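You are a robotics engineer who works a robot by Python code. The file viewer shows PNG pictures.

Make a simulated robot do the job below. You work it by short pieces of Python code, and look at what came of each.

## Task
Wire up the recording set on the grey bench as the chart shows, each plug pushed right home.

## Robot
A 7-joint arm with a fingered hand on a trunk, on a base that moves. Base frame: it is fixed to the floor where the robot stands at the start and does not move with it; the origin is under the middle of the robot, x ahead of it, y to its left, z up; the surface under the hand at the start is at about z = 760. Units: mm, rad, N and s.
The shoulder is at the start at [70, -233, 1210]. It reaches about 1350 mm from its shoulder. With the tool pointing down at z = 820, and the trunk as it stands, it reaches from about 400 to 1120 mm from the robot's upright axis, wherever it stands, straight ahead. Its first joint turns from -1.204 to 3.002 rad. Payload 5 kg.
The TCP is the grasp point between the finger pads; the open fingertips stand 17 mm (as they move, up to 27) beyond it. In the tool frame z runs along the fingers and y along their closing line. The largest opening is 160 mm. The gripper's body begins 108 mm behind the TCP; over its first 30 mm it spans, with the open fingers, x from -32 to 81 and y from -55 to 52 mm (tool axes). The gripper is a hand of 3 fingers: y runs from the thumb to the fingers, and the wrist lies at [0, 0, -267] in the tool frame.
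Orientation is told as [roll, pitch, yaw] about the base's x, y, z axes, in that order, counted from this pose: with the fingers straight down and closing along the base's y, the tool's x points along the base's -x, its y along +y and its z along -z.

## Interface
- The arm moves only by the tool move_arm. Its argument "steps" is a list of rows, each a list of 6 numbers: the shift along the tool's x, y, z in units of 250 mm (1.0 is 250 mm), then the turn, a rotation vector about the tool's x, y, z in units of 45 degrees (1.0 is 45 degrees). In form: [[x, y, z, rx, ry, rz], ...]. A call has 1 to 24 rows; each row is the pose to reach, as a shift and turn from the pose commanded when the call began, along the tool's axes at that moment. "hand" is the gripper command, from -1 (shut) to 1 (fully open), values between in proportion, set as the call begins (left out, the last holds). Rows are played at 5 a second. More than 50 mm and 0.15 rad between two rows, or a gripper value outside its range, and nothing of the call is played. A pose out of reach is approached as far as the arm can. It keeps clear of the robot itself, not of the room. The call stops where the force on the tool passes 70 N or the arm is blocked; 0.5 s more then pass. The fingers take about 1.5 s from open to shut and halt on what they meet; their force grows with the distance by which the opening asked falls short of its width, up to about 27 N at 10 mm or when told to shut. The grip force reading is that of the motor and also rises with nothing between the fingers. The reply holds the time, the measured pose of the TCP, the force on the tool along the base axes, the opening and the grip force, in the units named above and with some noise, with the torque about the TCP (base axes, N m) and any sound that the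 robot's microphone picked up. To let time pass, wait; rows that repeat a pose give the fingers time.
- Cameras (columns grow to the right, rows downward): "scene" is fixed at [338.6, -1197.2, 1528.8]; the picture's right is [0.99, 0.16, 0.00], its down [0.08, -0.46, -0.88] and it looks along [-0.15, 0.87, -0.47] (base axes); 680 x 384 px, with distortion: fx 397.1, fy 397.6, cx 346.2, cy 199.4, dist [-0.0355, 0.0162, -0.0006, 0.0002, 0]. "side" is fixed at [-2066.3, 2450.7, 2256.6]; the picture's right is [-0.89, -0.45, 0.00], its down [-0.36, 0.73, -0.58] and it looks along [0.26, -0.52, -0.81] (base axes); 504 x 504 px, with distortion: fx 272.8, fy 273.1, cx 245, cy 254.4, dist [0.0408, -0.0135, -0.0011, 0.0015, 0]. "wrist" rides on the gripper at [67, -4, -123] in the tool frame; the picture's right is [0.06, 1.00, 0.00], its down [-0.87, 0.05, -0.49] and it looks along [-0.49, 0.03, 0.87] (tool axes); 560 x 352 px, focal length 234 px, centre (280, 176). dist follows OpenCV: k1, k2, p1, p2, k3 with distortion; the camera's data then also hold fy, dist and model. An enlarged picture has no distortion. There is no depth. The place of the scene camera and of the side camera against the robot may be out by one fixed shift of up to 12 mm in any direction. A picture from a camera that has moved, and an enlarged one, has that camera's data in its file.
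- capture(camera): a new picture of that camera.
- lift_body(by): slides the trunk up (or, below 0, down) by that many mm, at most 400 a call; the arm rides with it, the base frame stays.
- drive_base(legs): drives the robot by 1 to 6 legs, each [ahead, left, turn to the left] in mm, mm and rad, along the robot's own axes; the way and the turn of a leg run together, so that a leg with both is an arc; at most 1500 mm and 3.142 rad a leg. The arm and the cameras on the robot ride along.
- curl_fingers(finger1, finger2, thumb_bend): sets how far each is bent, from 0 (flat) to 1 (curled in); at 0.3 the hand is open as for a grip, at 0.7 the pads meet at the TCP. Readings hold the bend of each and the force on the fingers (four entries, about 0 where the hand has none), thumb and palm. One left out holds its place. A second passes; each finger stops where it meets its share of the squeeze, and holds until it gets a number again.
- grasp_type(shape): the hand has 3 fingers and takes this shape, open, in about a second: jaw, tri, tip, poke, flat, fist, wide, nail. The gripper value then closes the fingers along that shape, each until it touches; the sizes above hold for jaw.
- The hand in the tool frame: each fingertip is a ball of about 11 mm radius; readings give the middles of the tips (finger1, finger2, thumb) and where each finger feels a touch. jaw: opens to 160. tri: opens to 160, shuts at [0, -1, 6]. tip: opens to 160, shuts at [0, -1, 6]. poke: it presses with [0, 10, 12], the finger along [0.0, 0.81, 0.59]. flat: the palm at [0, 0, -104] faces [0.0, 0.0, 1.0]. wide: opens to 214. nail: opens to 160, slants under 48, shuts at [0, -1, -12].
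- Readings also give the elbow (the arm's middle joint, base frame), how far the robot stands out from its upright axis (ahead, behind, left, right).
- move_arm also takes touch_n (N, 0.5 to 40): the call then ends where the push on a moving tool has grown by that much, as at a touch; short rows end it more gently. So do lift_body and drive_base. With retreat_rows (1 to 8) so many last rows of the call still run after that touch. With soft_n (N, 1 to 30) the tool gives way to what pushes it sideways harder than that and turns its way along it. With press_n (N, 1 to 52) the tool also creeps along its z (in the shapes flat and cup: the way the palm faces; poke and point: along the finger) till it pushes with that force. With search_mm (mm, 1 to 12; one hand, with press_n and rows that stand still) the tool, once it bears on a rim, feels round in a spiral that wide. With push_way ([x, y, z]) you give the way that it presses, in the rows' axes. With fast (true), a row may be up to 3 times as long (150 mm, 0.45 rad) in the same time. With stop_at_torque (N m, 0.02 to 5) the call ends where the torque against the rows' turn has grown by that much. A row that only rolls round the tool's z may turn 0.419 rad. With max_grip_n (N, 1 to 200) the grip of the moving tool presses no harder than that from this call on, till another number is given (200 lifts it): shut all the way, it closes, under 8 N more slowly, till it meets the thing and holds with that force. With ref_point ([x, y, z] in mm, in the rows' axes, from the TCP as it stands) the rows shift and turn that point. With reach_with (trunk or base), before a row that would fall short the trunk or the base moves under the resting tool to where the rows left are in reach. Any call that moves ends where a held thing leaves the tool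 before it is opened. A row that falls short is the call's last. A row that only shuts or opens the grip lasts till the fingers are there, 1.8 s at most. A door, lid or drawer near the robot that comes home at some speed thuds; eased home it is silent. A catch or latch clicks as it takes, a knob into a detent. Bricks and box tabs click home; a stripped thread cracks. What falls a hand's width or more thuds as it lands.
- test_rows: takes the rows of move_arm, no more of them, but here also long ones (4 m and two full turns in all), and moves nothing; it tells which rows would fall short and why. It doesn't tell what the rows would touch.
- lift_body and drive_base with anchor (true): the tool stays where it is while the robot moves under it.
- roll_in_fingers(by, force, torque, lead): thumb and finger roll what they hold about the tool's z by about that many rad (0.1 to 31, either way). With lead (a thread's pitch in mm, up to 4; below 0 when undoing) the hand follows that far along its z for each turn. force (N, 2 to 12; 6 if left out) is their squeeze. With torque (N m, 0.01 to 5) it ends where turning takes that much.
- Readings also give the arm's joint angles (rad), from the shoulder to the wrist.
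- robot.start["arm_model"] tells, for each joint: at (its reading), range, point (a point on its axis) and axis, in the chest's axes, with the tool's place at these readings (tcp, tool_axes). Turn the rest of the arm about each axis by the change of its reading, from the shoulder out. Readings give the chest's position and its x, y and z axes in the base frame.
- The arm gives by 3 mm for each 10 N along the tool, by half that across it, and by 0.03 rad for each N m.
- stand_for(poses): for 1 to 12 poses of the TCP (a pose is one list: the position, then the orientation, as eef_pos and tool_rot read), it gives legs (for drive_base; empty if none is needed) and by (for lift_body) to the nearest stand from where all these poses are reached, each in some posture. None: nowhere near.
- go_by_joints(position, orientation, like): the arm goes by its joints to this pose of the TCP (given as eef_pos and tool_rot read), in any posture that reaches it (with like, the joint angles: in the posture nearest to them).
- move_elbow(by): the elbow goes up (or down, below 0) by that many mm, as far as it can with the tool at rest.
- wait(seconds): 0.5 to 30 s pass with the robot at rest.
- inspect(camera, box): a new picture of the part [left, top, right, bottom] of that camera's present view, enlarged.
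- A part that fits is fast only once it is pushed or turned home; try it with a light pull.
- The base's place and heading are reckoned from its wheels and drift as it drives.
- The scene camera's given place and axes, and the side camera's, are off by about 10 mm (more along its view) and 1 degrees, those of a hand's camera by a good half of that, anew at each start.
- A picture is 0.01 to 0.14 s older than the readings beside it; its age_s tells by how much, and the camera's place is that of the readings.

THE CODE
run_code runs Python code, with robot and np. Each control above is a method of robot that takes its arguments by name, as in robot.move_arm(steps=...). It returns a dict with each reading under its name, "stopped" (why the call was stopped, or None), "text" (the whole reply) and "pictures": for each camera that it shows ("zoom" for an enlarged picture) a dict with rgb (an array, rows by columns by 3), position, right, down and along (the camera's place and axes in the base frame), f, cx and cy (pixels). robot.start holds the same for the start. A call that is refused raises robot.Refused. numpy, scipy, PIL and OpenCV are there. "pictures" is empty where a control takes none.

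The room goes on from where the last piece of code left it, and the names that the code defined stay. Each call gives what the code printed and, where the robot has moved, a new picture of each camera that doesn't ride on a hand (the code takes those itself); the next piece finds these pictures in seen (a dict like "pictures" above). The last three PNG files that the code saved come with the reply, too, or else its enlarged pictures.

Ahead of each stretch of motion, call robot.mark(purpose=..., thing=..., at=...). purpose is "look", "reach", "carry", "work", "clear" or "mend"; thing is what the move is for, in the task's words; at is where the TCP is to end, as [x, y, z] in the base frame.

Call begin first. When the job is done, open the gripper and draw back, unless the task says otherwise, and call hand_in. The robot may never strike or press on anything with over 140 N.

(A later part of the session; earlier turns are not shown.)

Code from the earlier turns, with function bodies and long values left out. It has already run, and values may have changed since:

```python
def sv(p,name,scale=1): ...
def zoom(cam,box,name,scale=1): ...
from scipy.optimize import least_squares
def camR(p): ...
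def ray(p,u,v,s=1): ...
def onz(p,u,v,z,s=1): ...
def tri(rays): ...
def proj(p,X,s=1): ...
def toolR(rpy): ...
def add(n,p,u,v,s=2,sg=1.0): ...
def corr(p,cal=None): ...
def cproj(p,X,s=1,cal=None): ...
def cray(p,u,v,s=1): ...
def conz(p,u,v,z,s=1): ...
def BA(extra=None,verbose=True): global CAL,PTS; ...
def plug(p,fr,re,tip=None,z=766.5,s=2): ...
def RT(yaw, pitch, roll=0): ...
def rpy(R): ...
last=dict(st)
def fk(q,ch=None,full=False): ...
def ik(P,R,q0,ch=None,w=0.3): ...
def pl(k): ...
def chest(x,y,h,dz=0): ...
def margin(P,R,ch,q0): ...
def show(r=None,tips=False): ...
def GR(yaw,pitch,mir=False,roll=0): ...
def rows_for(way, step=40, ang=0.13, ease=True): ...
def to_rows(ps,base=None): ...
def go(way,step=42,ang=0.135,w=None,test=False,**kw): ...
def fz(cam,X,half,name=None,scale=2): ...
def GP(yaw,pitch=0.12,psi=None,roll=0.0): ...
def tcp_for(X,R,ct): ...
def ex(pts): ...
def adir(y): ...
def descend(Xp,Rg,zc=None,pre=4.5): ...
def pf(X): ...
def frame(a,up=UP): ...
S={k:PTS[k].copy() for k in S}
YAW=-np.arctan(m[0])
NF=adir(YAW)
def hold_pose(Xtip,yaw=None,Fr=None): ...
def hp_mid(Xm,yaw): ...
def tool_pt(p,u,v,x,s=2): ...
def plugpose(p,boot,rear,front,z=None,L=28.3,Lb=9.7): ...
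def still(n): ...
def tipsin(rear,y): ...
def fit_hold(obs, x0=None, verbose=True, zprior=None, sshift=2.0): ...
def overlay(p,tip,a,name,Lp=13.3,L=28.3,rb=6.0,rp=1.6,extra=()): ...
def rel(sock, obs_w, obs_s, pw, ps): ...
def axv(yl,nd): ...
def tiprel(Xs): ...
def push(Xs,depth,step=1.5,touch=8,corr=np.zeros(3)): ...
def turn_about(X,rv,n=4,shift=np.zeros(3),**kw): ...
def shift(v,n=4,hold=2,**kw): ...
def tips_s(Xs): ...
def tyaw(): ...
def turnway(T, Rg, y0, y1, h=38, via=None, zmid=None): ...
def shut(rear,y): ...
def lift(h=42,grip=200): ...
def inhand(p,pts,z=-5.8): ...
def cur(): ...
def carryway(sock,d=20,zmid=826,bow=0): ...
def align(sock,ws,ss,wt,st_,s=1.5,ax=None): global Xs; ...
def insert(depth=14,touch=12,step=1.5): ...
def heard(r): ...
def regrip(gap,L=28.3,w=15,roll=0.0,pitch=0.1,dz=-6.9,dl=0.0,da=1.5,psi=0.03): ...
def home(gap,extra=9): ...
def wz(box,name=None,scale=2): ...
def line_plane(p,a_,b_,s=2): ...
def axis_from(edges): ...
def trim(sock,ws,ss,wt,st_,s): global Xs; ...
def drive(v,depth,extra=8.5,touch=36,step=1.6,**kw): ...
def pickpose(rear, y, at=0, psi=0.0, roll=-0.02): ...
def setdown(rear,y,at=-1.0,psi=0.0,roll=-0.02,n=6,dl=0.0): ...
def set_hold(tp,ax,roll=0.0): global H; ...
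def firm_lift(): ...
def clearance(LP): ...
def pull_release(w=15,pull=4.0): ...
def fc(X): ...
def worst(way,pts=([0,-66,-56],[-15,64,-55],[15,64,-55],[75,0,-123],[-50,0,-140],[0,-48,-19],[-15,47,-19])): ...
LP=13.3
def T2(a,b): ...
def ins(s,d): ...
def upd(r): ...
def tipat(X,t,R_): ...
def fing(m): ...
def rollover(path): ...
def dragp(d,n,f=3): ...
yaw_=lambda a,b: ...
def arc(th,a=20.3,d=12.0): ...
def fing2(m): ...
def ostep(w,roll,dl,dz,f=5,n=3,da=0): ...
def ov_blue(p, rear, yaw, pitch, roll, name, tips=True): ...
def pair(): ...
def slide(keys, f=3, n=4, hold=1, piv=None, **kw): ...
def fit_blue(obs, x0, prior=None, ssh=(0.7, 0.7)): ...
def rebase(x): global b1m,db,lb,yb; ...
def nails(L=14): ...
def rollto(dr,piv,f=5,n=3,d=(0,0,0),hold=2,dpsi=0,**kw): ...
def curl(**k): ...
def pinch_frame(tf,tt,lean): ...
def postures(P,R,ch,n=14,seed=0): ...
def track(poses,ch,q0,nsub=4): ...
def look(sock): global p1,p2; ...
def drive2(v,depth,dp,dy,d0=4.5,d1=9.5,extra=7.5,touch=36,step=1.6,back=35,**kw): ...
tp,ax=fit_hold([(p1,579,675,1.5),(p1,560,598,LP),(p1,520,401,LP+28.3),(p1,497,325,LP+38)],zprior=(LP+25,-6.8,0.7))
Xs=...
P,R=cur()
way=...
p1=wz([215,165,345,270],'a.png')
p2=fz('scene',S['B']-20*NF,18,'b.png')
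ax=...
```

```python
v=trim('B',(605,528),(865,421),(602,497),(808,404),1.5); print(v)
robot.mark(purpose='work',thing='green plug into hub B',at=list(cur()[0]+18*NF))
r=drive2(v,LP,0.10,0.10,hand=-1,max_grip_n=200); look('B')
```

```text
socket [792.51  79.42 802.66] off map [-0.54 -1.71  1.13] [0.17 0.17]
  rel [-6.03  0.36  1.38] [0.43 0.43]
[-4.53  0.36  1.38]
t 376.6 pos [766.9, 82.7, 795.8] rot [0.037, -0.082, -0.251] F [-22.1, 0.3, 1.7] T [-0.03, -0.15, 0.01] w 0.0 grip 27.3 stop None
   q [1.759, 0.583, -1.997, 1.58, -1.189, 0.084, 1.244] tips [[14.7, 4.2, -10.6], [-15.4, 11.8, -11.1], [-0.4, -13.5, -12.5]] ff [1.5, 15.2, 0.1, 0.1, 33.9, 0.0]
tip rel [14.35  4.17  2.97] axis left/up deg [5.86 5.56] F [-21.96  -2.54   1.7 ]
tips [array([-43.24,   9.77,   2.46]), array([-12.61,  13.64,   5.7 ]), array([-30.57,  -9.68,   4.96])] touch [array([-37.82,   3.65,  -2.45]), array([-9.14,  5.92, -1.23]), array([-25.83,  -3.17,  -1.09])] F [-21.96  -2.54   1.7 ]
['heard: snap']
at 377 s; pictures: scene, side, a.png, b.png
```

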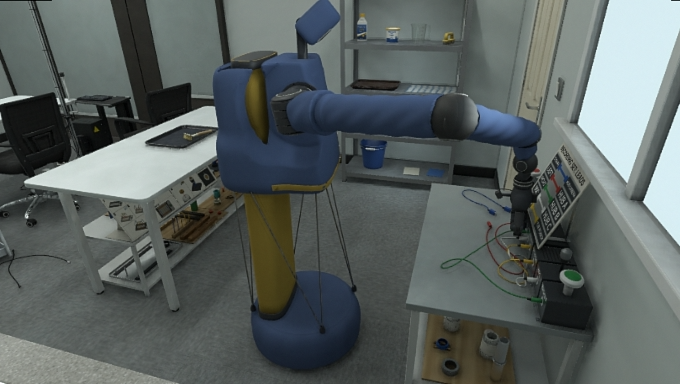

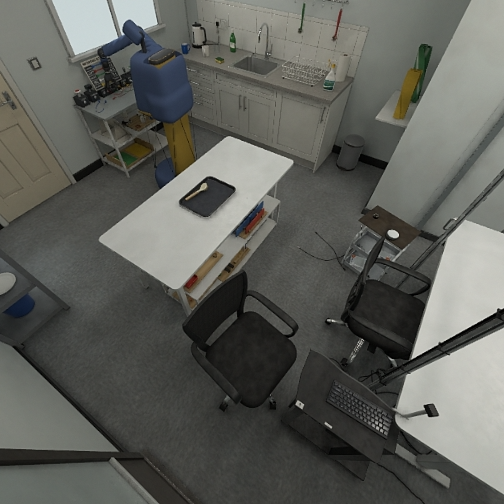

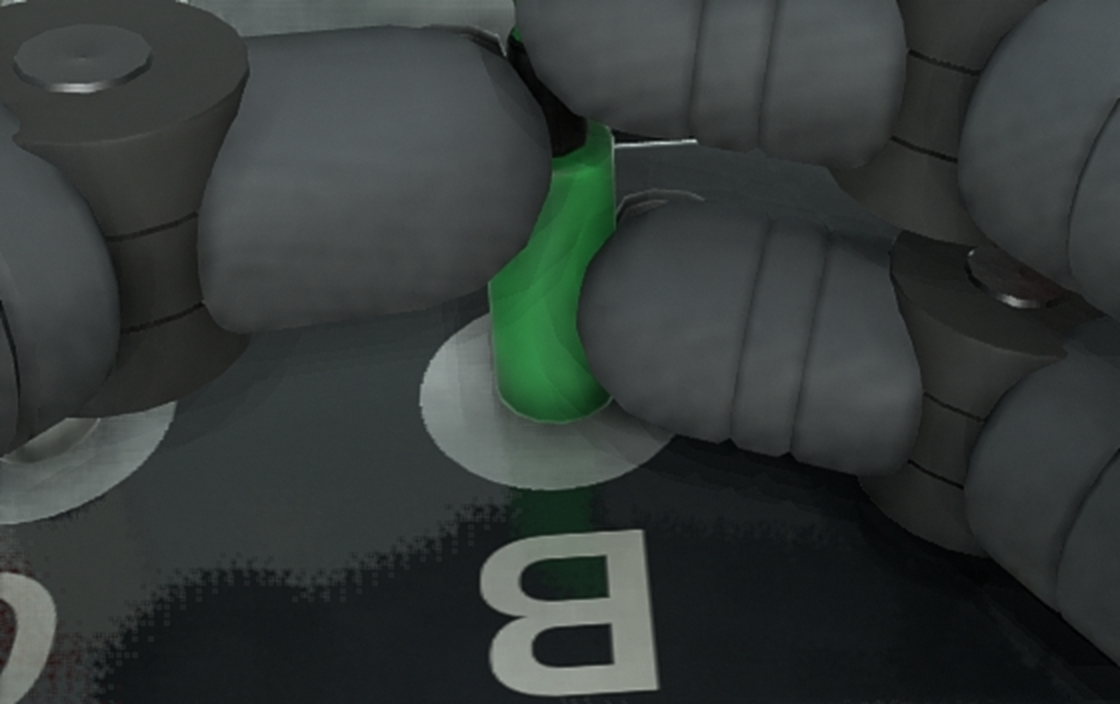

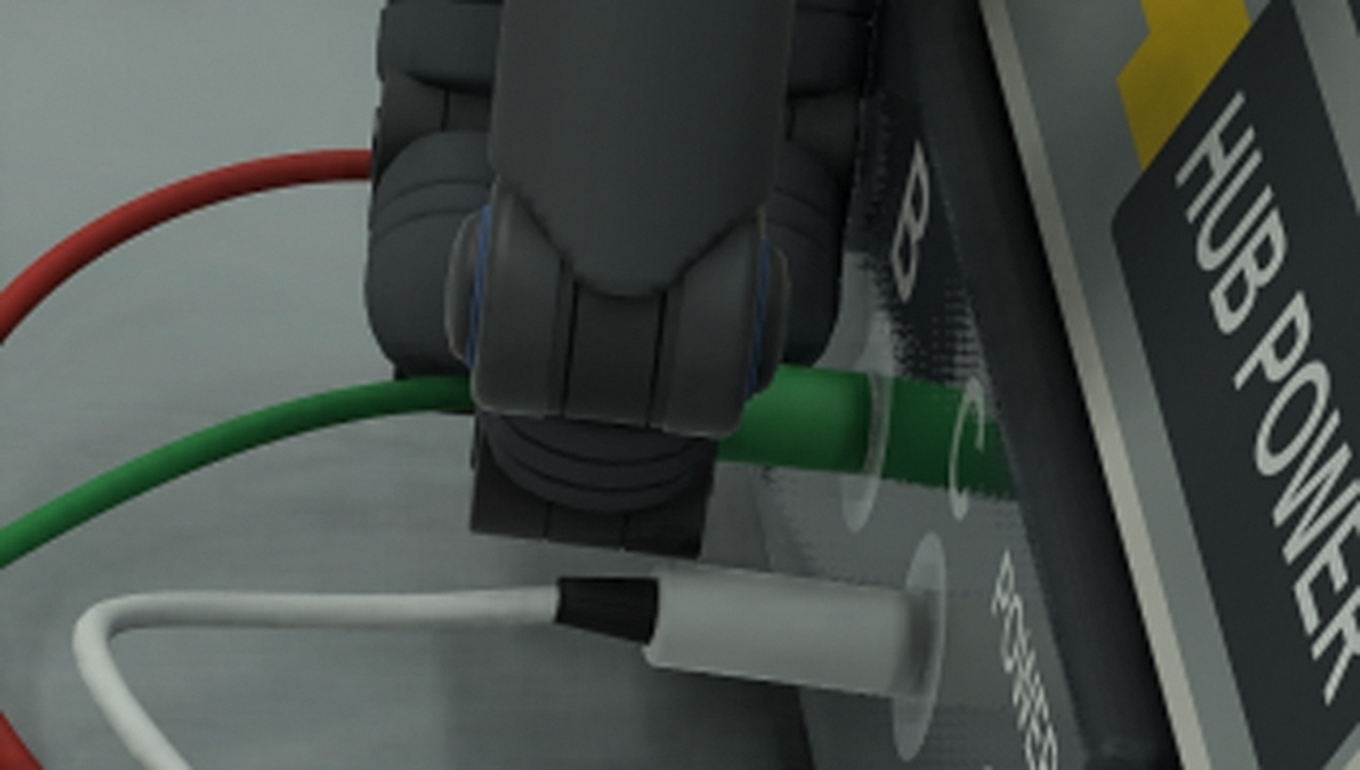

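```python
pull_release(w=9.5)
P,R=cur()
go([(P-1*NF+[0,0,8],R),(P-6*NF+[0,0,24],R)],step=6)
P,R=cur()
go([(np.array([690,120,862.]),GP(np.radians(-35),0,psi=0))],w=50)
p2=fz('scene',S['B']-30*NF,30,'b.png'); p3=fz('scene',np.array([680,100,770.]),110,'c.png')
```

```text
t 377.5 pos [766.2, 83.5, 796.8] rot [0.036, -0.082, -0.252] F [0.6, -2.1, -0.6] T [0.01, 0.07, 0.01] w 0.0 grip 27.1 stop None
   q [1.761, 0.588, -1.993, 1.592, -1.192, 0.079, 1.251] tips [[14.7, 4.2, -10.6], [-15.5, 11.4, -9.8], [-0.4, -13.5, -12.5]] ff [0.5, 13.2, 0.0, 0.1, 29.2, 0.0]
[]
tips [array([-43.35,   9.67,   3.1 ]), array([-12.55,  13.16,   5.05]), array([-30.69,  -9.78,   5.59])] touch [array([-36.62,   4.17,  -0.88]), array([-9.12,  6.04, -1.77]), array([-27.11,  -3.64,  -0.36])] F [ 0.86 -2.01 -0.6 ]
t 379.0 pos [764.2, 83.5, 798.5] rot [0.039, -0.082, -0.252] F [-0.3, -0.2, 0.4] T [0.05, 0.01, 0.01] w 9.6 grip 0.1 stop None
   q [1.763, 0.592, -1.991, 1.599, -1.19, 0.077, 1.257] tips [[14.8, 16.8, -10.8], [-14.2, 14.8, -12.0], [0.3, -17.1, -14.4]] ff [0.0, 0.1, 0.0, 0.1, 0.0, 0.0]
t 380.5 pos [758.1, 84.4, 822.4] rot [0.039, -0.082, -0.25] F [0.7, 0.3, -0.7] T [0.0, -0.03, 0.01] w 9.6 grip 0.0 stop None
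   q [1.798, 0.599, -1.988, 1.627, -1.211, 0.096, 1.272] tips [[14.8, 16.8, -10.8], [-14.2, 14.8, -12.0], [0.3, -17.1, -14.4]] ff [0.0, 0.1, 0.0, 0.0, 0.1, 0.0]
t 381.5 pos [688.7, 114.8, 862.7] rot [0.005, -0.001, -0.614] F [0.3, 0.3, 0.6] T [0.0, 0.0, -0.02] w 49.4 grip 0.1 stop None
   q [1.899, 0.574, -2.035, 1.758, -1.241, 0.209, 1.772] tips [[15.1, 35.1, -10.5], [-14.4, 35.2, -11.0], [-0.4, -36.7, -11.1]] ff [0.1, 0.1, 0.1, 0.1, 0.0, 0.1]
at 381 s; pictures: scene, side, b.png, c.png
```

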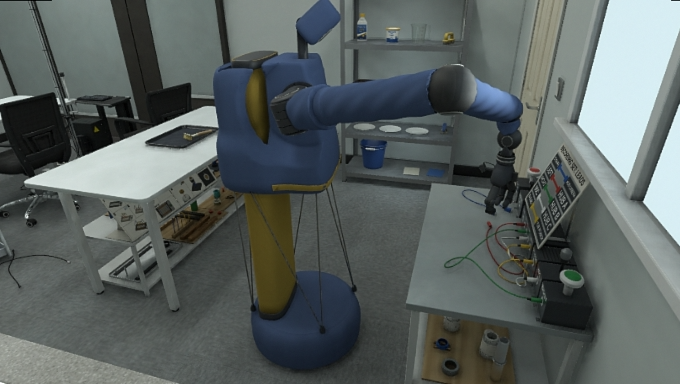

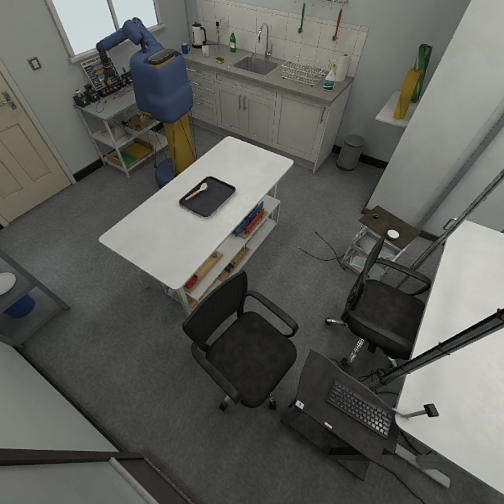

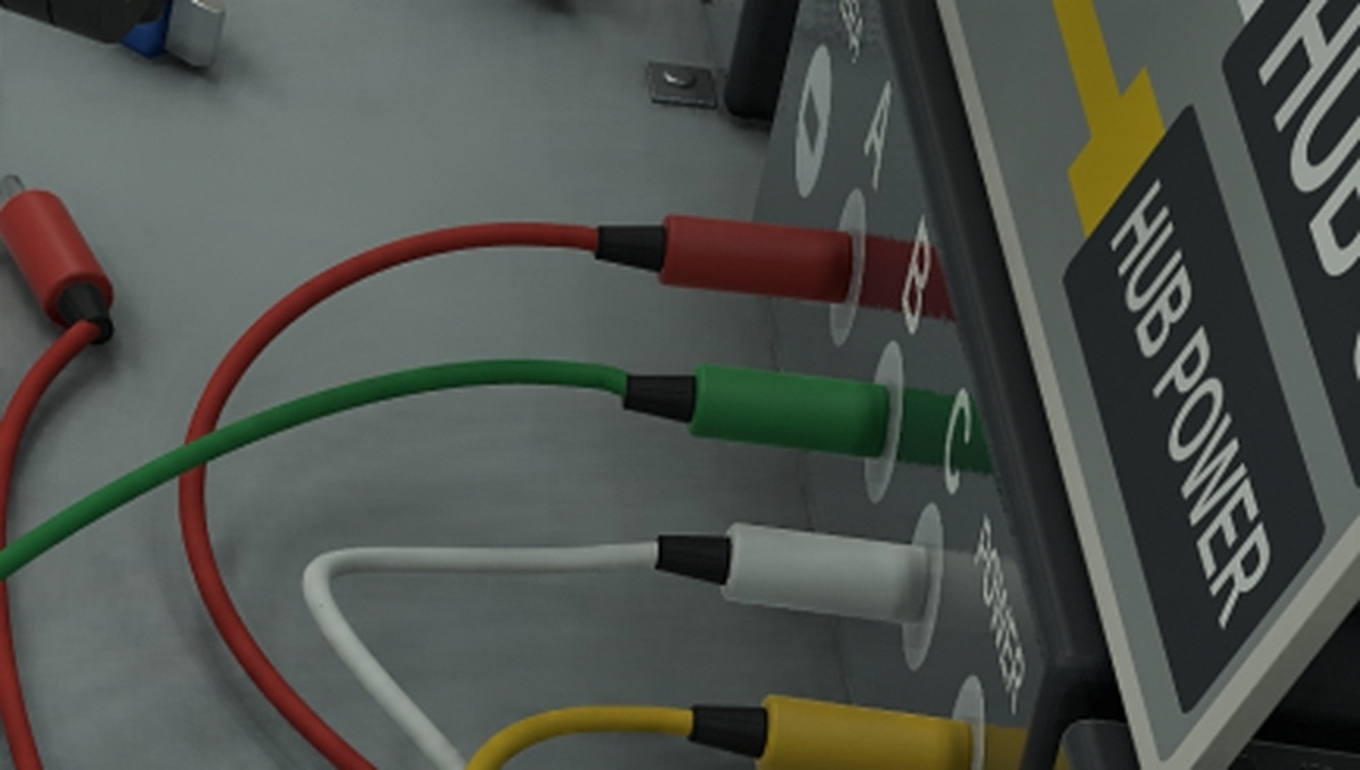

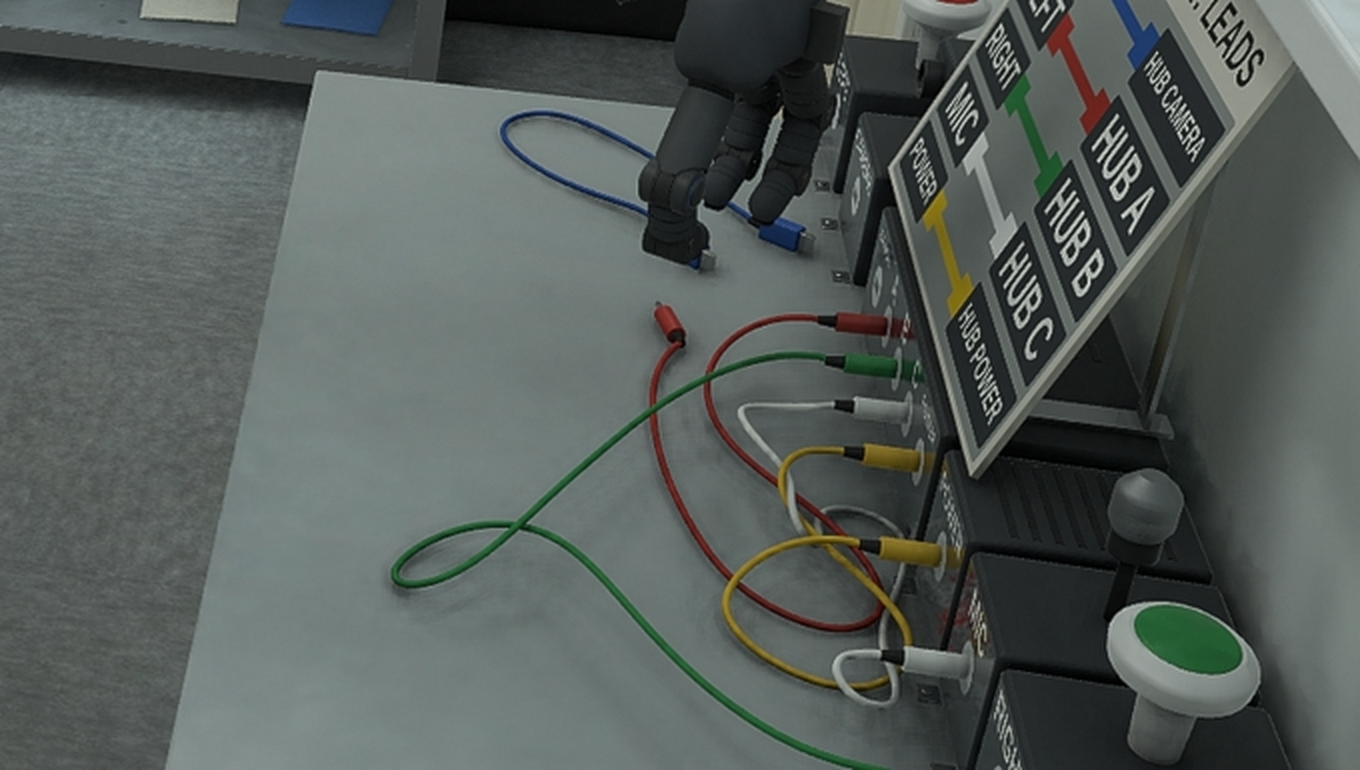

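```python
robot.mark(purpose='reach',thing='blue plug',at=[716,276,778])
upd(robot.curl_fingers(finger1=0.25,finger2=0.60,thumb_bend=0.725)); show(); print(last['bend'])
p1=wz(None,'a.png'); p2=fz('scene',cur()[0]+[0,0,40],45,'b.png')
print(last['text'])
```

```text
t 382.7 pos [689.1, 114.5, 862.5] rot [0.003, 0.001, -0.612] F [-0.4, -0.3, 0.6] T [0.0, 0.03, 0.01] w 37.8 grip 0.1 stop None
   q [1.897, 0.574, -2.035, 1.754, -1.243, 0.215, 1.766] tips [[15.3, 51.6, 1.9], [-14.8, 24.1, 1.4], [-0.5, 1.0, -10.1]] ff [0.0, 0.0, 0.0, 0.1, 0.1, 0.0]
[0.51, 0.64, 0.74]
t: 382.7
eef_pos: [689.1, 114.5, 862.5]
tool_rot: [0.003, 0.001, -0.612]
wrist_force: [-0.4, -0.3, 0.6]
mean force: [-0.06, -0.12, -0.17]
ft_torque: [0.0, 0.03, 0.01]
width: 37.8
gripper_force: 0.1
shape: fingers
bend: [0.51, 0.64, 0.74]
finger forces: [0.0, 0.0, 0.0, 0.1, 0.1, 0.0]
fingertips: [[15.3, 51.6, 1.9], [-14.8, 24.1, 1.4], [-0.5, 1.0, -10.1]]
joint angles: [1.897, 0.574, -2.035, 1.754, -1.243, 0.215, 1.766]
elbow: [441.9, -211.9, 1353.0]
trunk travel left (down, up): [-599.0, 341.0]
robot x, y, heading: [-95.7, 291.1, 0.001]
stands out: [855.0, 280.0, 280.0, 611.0]
chest position: [-90.6, 289.5, 1208.9]
chest axes: [[1.0, 0.0017, -0.0049], [-0.0017, 1.0, 0.0036], [0.0049, -0.0036, 1.0]]
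at 383 s; pictures: scene, side, a.png, b.png
```

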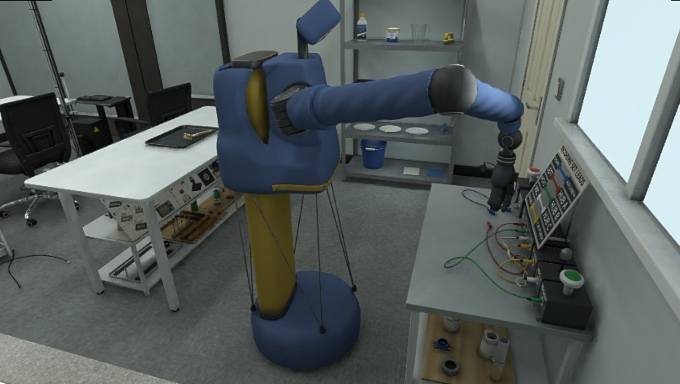

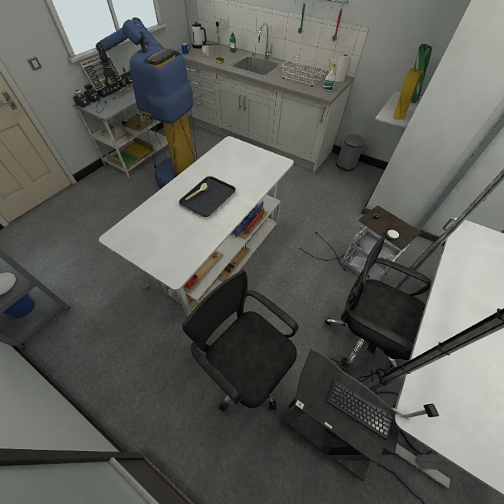

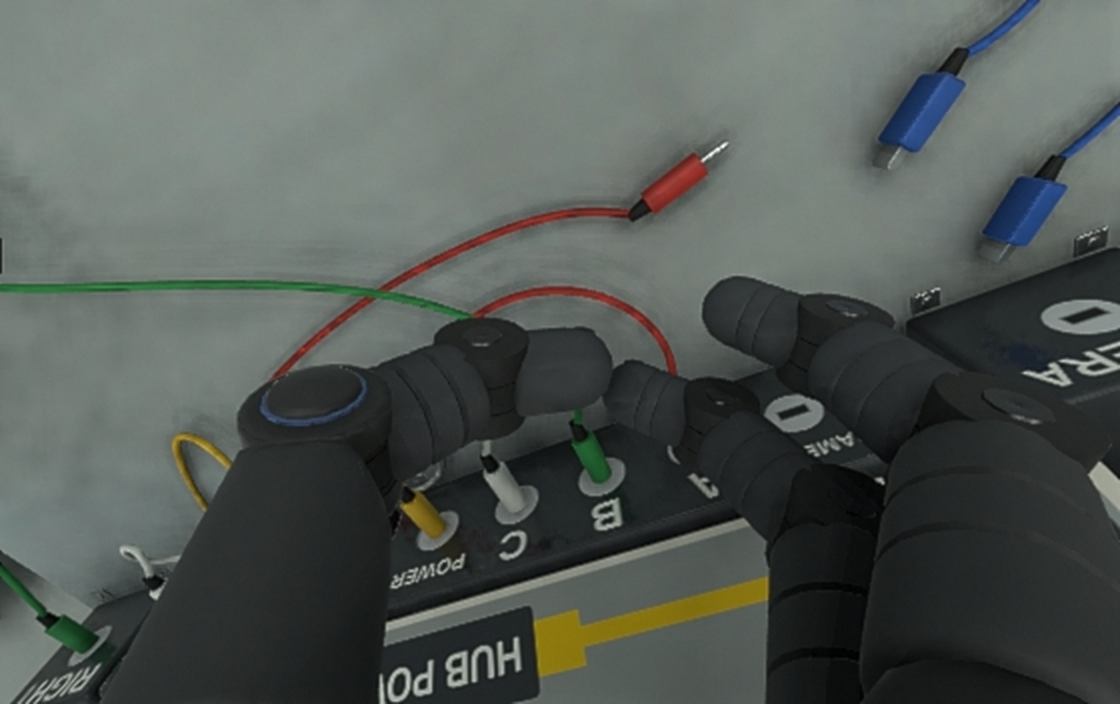

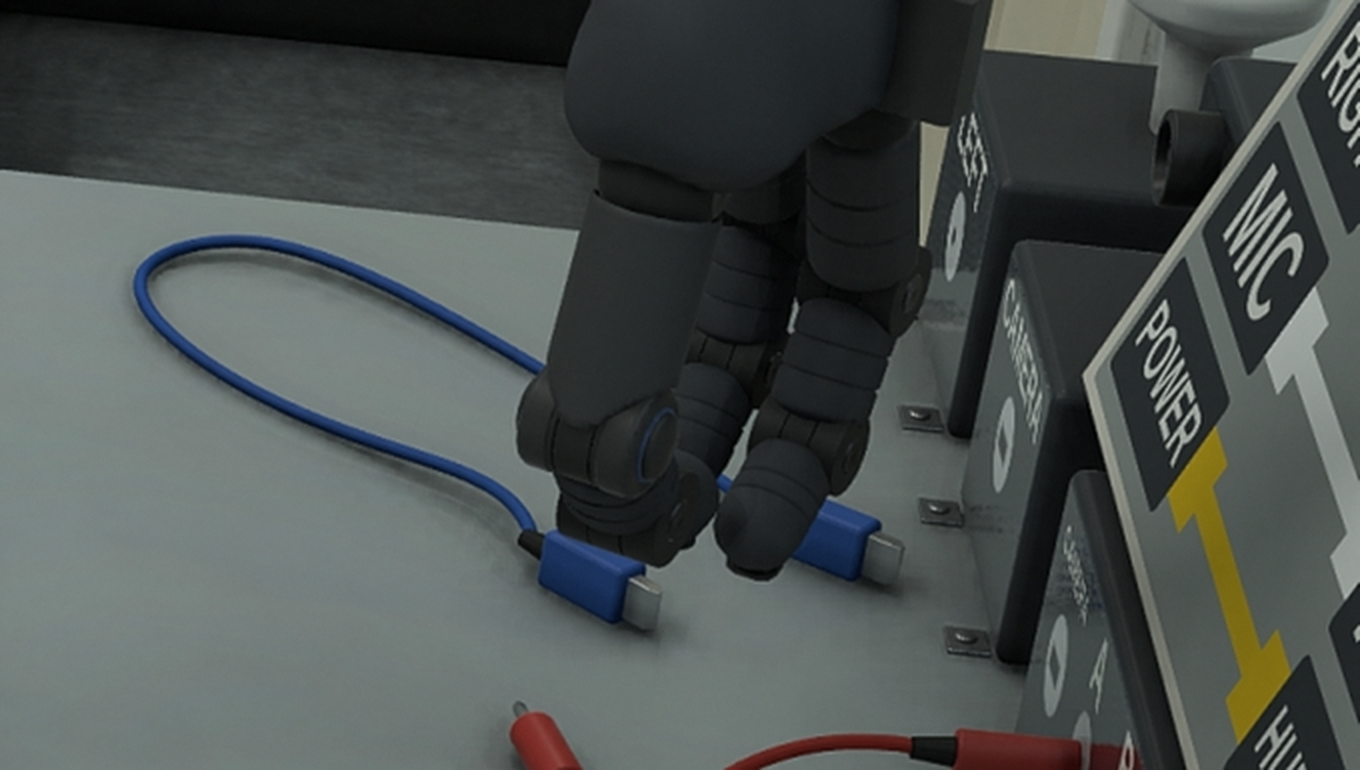

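```python
for i in range(3):
    upd(robot.wait(seconds=0.6)); print(last['t'],last['bend'],last['fingertips'])
p1=wz(None,'a.png'); p2=fz('scene',cur()[0]+[0,0,40],45,'b.png')
```

```text
383.3 [0.44, 0.6, 0.72] [[15.1, 62.8, 5.6], [-14.7, 30.1, 5.8], [0.0, -5.9, 1.9]]
383.9 [0.38, 0.6, 0.72] [[15.3, 74.2, 7.1], [-14.7, 30.1, 5.8], [0.2, -8.0, 2.2]]
384.5 [0.32, 0.6, 0.72] [[15.2, 86.1, 6.8], [-14.7, 30.1, 5.8], [0.2, -8.0, 2.2]]
at 384 s; pictures: scene, side, a.png, b.png
```

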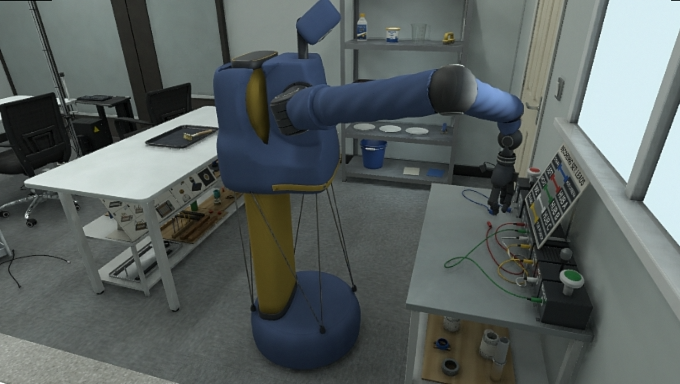

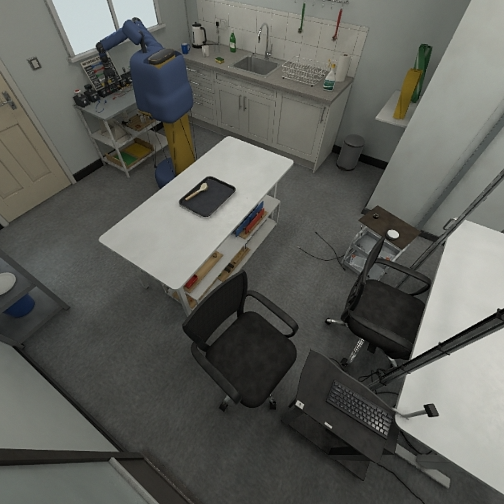

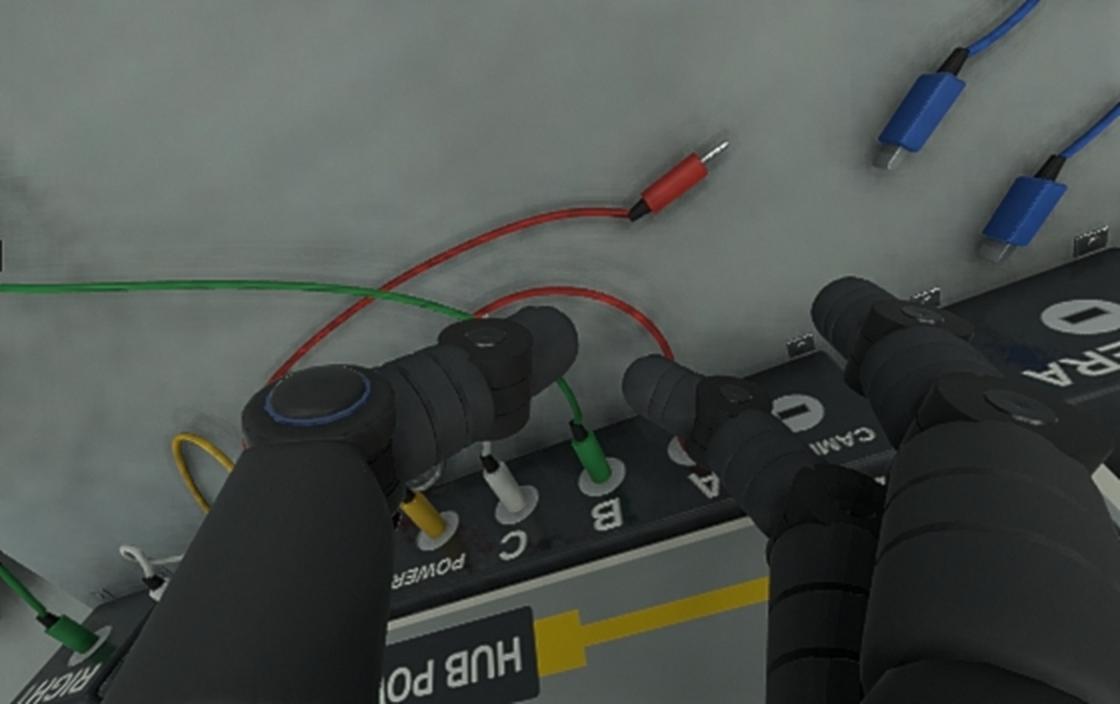

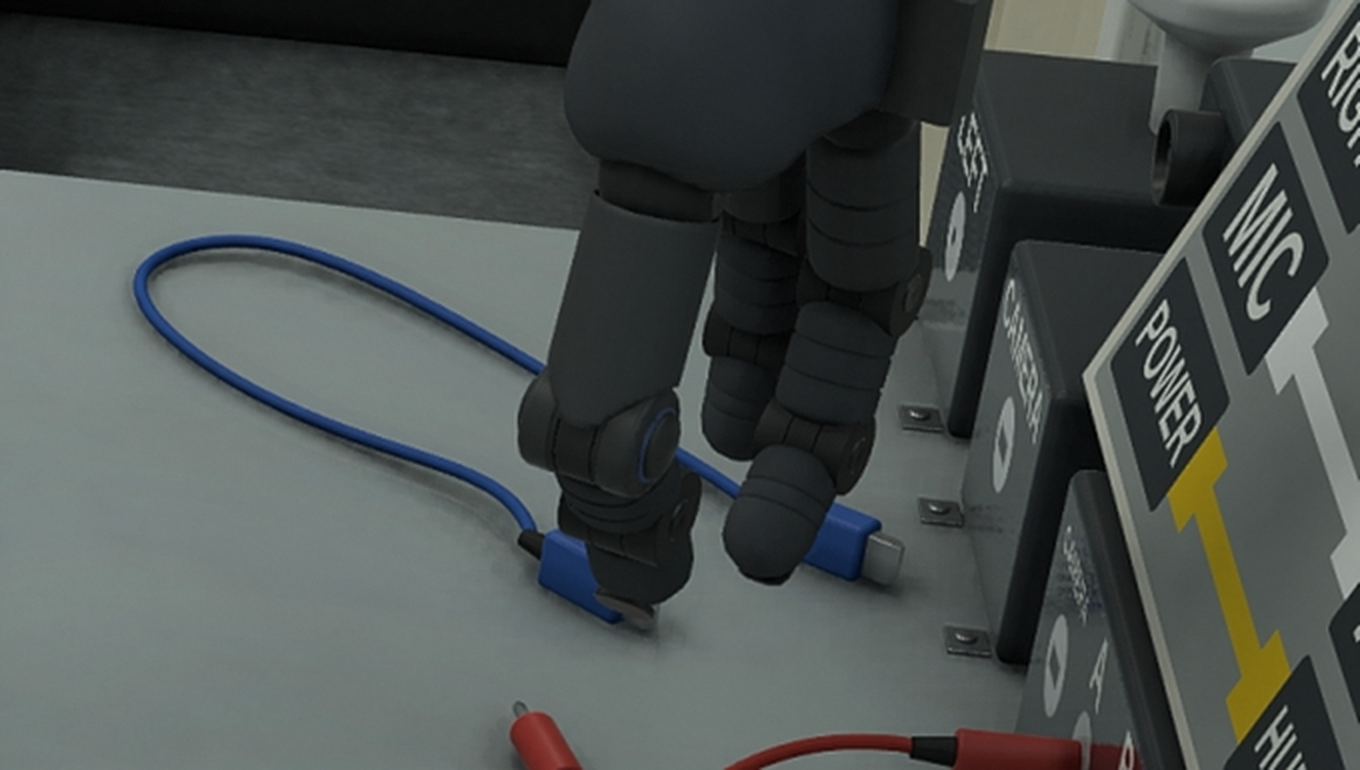

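```python
def knuckle(xc,wuv,suv,hw0=11):
    P,R=cur()
    def f(v):
        r=[]
        if wuv is not None: r+=list(cproj(p1,P+R@np.array([xc+v[2],v[0],v[1]]),2)-wuv)
        if suv is not None: r+=list((cproj(p2,P+R@np.array([xc-v[2],v[0],v[1]]),2)-suv)/3)
        return np.r_[r,(v[2]-hw0)*0.7]
    s=least_squares(f,[0,-30,hw0]); print(s.x,s.fun); return s.x
print('thumb last'); knuckle(0,(485,338),(682,520),12)
print('thumb mid'); knuckle(0,(315,395),(660,440),17)
print('f2 last'); knuckle(-15,(737,393),(855,452),10)
print('f2 mid'); knuckle(-15,None,(912,295),11)
print('f1 last'); knuckle(15,(922,317),None,10)
print('f1 mid'); knuckle(15,(1015,405),None,11)
upd(robot.wait(seconds=0.8)); print(last['bend'],last['fingertips'])
```

```text
thumb last
[-21.28 -18.51  12.  ] [ 0.1  -0.83 -1.6  -1.58 -0.  ]
thumb mid
[-48.76 -50.44  14.77] [-0.04 -0.27  0.09 -0.53 -1.56]
f2 last
[ 49.27 -12.9   10.49] [ 0.02  0.12 -0.01  0.21  0.34]
f2 mid
[ 64.11 -50.29  11.  ] [-0.  0.  0.]
f1 last
[ 85.18 -19.94  10.  ] [0. 0. 0.]
f1 mid
[ 74.04 -58.66  11.  ] [-0. -0.  0.]
[0.25, 0.6, 0.72] [[14.3, 97.4, 4.2], [-14.7, 30.1, 5.8], [0.2, -8.0, 2.2]]
at 385 s; pictures: scene, side
```

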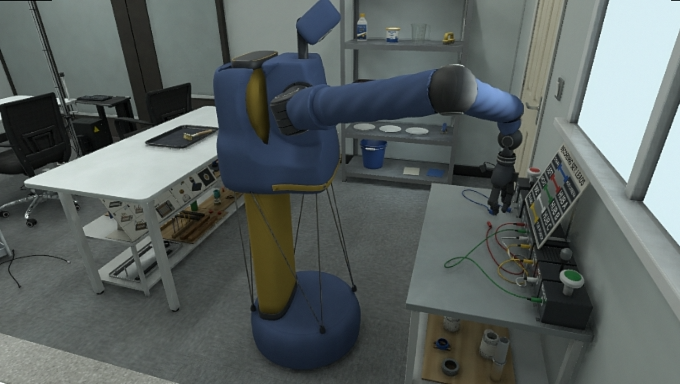

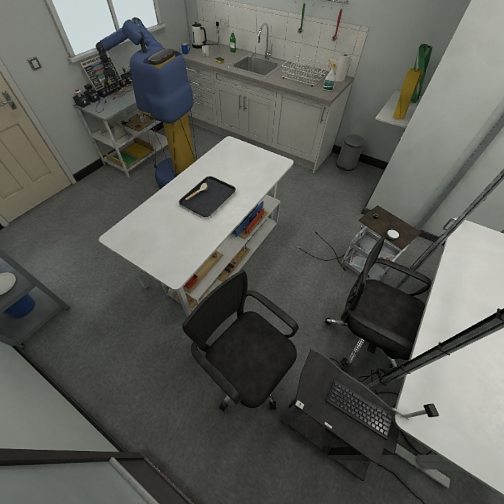

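```python
upd(robot.curl_fingers(finger1=0.30,finger2=0.575,thumb_bend=0.765)); print(last['bend'],last['fingertips'])
upd(robot.wait(seconds=0.5)); print(last['bend'],last['fingertips'])
p1=wz(None,'a.png'); p2=fz('scene',cur()[0]+[0,0,40],45,'b.png')
```

```text
[0.3, 0.57, 0.76] [[14.9, 90.3, 5.8], [-14.7, 36.2, 5.4], [-0.1, 0.3, -1.8]]
[0.3, 0.57, 0.76] [[14.9, 90.3, 5.8], [-14.7, 36.2, 5.4], [-0.1, 0.3, -1.8]]
at 387 s; pictures: scene, side, a.png, b.png
```

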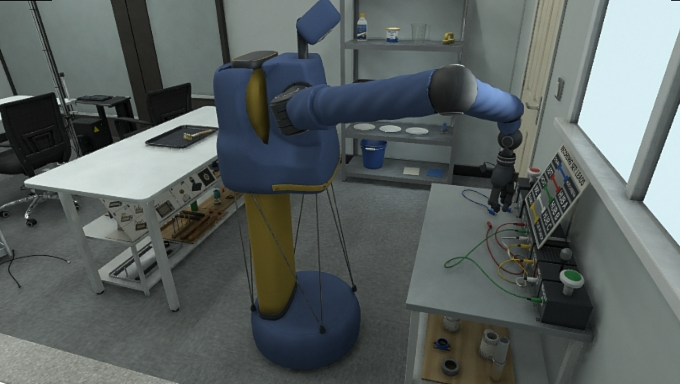

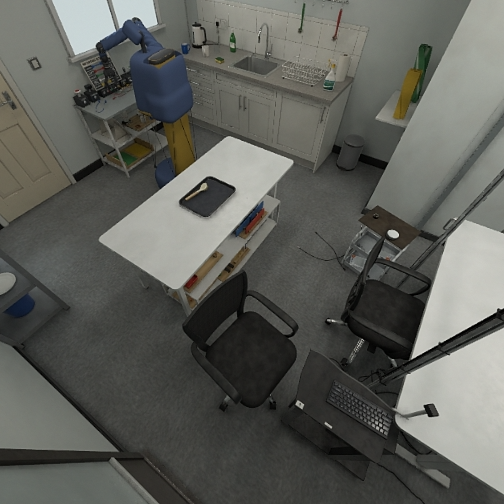

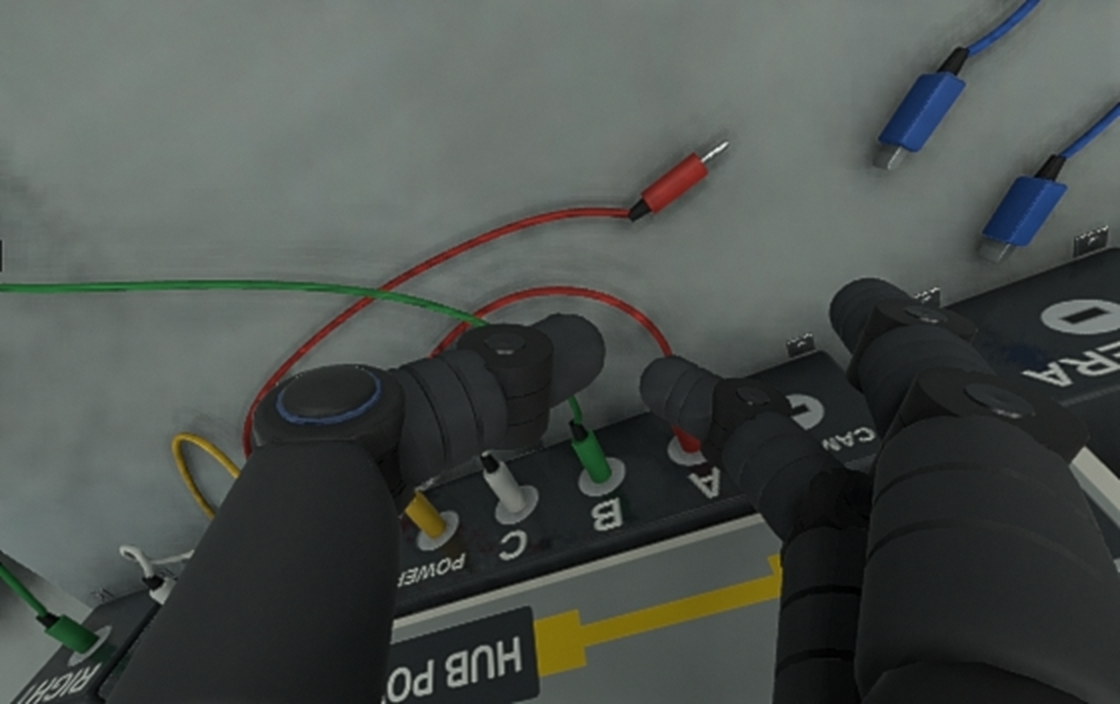

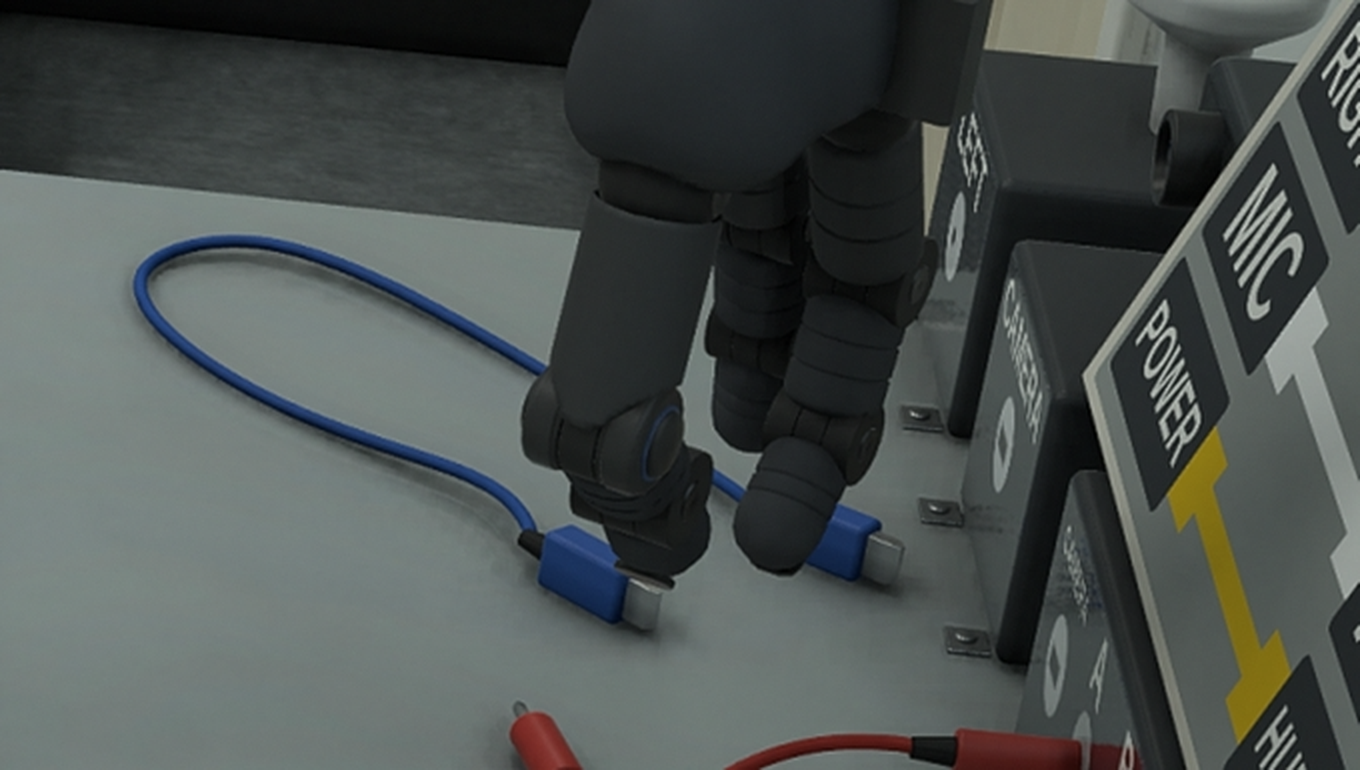

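```python
TF,TT=np.array([-15,35.5,5.5]),np.array([0,10.3,-7.8])
# (centre, radius in the y-z plane, half width in x)
PARTS={'f2 last':([-15,53,-14],10,10.5),'f2 mid':([-15,65.5,-51],11,11),'f2 base':([-15,45,-100],12,12),'th last':([0,-9,-23],11.5,12),'th mid':([0,-40,-49],14,15),
 'f1 last(.5)':([15,64,-16],10,10.5),'f1 mid(.5)':([15,69,-54],11,11),'body th':([0,-25,-125],30,32),'body f':([0,22,-125],30,32),'block':([-35,0,-150],22,15),'wrist':([0,0,-200],0,0),'cam':([67,-4,-130],22,14)}
def ext(name,d):
    c,r,hw=PARTS[name]; d=np.array(d)
    if name=='wrist': return max(np.array([0,0,z])@d+50*np.hypot(d[0],d[1]) for z in (-180,-267))
    return np.array(c)@d+r*np.hypot(d[1],d[2])+hw*abs(d[0])
for lean in (0.15,0.25,0.33):
    Fp,cp=pinch_frame(TF,TT,lean); a,n,u=Fp.T; print('lean',lean,'a',a,'n',n,'up',u)
    print('  ahead',{k:round(ext(k,a)-cp@a) for k in PARTS}); print('  below at socket',{k:round(ext(k,n)-cp@n) for k in PARTS}); print('  below at pick',{k:round(ext(k,-u)+cp@u) for k in PARTS})
    print('  finger1 open: ',Fp.T@(np.array([15,90.3,5.8])-cp),' at .5',Fp.T@(np.array([15,51,5.8])-cp))
```

```text
lean 0.15 a [-0.81 -0.56  0.15] n [-0.47  0.78  0.41] up [-0.35  0.27 -0.9 ]
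  ahead {'f2 last': 2, 'f2 mid': -10, 'f2 base': -4, 'th last': 25, 'th mid': 42, 'f1 last(.5)': -29, 'f1 mid(.5)': -37, 'body th': 46, 'body f': 19, 'block': 38, 'wrist': 29, 'cam': -41}
  below at socket {'f2 last': 35, 'f2 mid': 31, 'f2 base': -4, 'th last': -22, 'th mid': -53, 'f1 last(.5)': 29, 'f1 mid(.5)': 19, 'body th': -51, 'body f': -14, 'block': -40, 'wrist': -50, 'cam': -83}
  below at pick {'f2 last': -9, 'f2 mid': -45, 'f2 base': -82, 'th last': 6, 'th mid': -5, 'f1 last(.5)': -3, 'f1 mid(.5)': -38, 'body th': -57, 'body f': -69, 'block': -111, 'wrist': -130, 'cam': -57}
  finger1 open:  [-55.19  45.14   3.8 ]  at .5 [-33.06  14.38  -6.65]
lean 0.25 a [-0.77 -0.59  0.25] n [-0.47  0.78  0.41] up [-0.44  0.2  -0.88]
  ahead {'f2 last': -1, 'f2 mid': -16, 'f2 base': -15, 'th last': 24, 'th mid': 40, 'f1 last(.5)': -31, 'f1 mid(.5)': -42, 'body th': 35, 'body f': 8, 'block': 23, 'wrist': 11, 'cam': -49}
  below at socket {'f2 last': 35, 'f2 mid': 31, 'f2 base': -4, 'th last': -22, 'th mid': -53, 'f1 last(.5)': 29, 'f1 mid(.5)': 19, 'body th': -51, 'body f': -14, 'block': -40, 'wrist': -50, 'cam': -83}
  below at pick {'f2 last': -7, 'f2 mid': -41, 'f2 base': -78, 'th last': 6, 'th mid': -7, 'f1 last(.5)': 2, 'f1 mid(.5)': -31, 'body th': -55, 'body f': -64, 'block': -111, 'wrist': -125, 'cam': -49}
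  finger1 open:  [-55.27  45.14  -2.43]  at .5 [-32.11  14.38 -10.32]
lean 0.33 a [-0.72 -0.61  0.33] n [-0.47  0.78  0.41] up [-0.51  0.15 -0.85]
  ahead {'f2 last': -3, 'f2 mid': -21, 'f2 base': -24, 'th last': 23, 'th mid': 37, 'f1 last(.5)': -32, 'f1 mid(.5)': -46, 'body th': 27, 'body f': -2, 'block': 11, 'wrist': -3, 'cam': -55}
  below at socket {'f2 last': 35, 'f2 mid': 31, 'f2 base': -4, 'th last': -22, 'th mid': -53, 'f1 last(.5)': 29, 'f1 mid(.5)': 19, 'body th': -51, 'body f': -14, 'block': -40, 'wrist': -50, 'cam': -83}
  below at pick {'f2 last': -5, 'f2 mid': -37, 'f2 base': -74, 'th last': 6, 'th mid': -8, 'f1 last(.5)': 7, 'f1 mid(.5)': -25, 'body th': -52, 'body f': -59, 'block': -110, 'wrist': -118, 'cam': -42}
  finger1 open:  [-54.8   45.14  -7.53]  at .5 [-31.01  14.38 -13.25]
at 387 s; pictures: none, as the robot has not moved
```

```python
upd(robot.curl_fingers(finger1=0.05,finger2=0.54,thumb_bend=0.81)); print(last['bend'],last['fingertips'])
for i in range(2):
    upd(robot.wait(seconds=0.8)); print(last['bend'],last['fingertips'])
p1=wz(None,'a.png'); p2=fz('scene',cur()[0]+[0,0,40],45,'b.png')
```

```text
[0.06, 0.54, 0.81] [[15.3, 120.2, -10.4], [-14.9, 42.3, 5.7], [0.2, 9.9, -8.9]]
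[0.05, 0.54, 0.81] [[15.4, 121.3, -12.4], [-14.9, 42.3, 5.7], [0.2, 9.9, -8.9]]
[0.05, 0.54, 0.81] [[15.4, 121.3, -12.4], [-14.9, 42.3, 5.7], [0.2, 9.9, -8.9]]
at 389 s; pictures: scene, side, a.png, b.png
```

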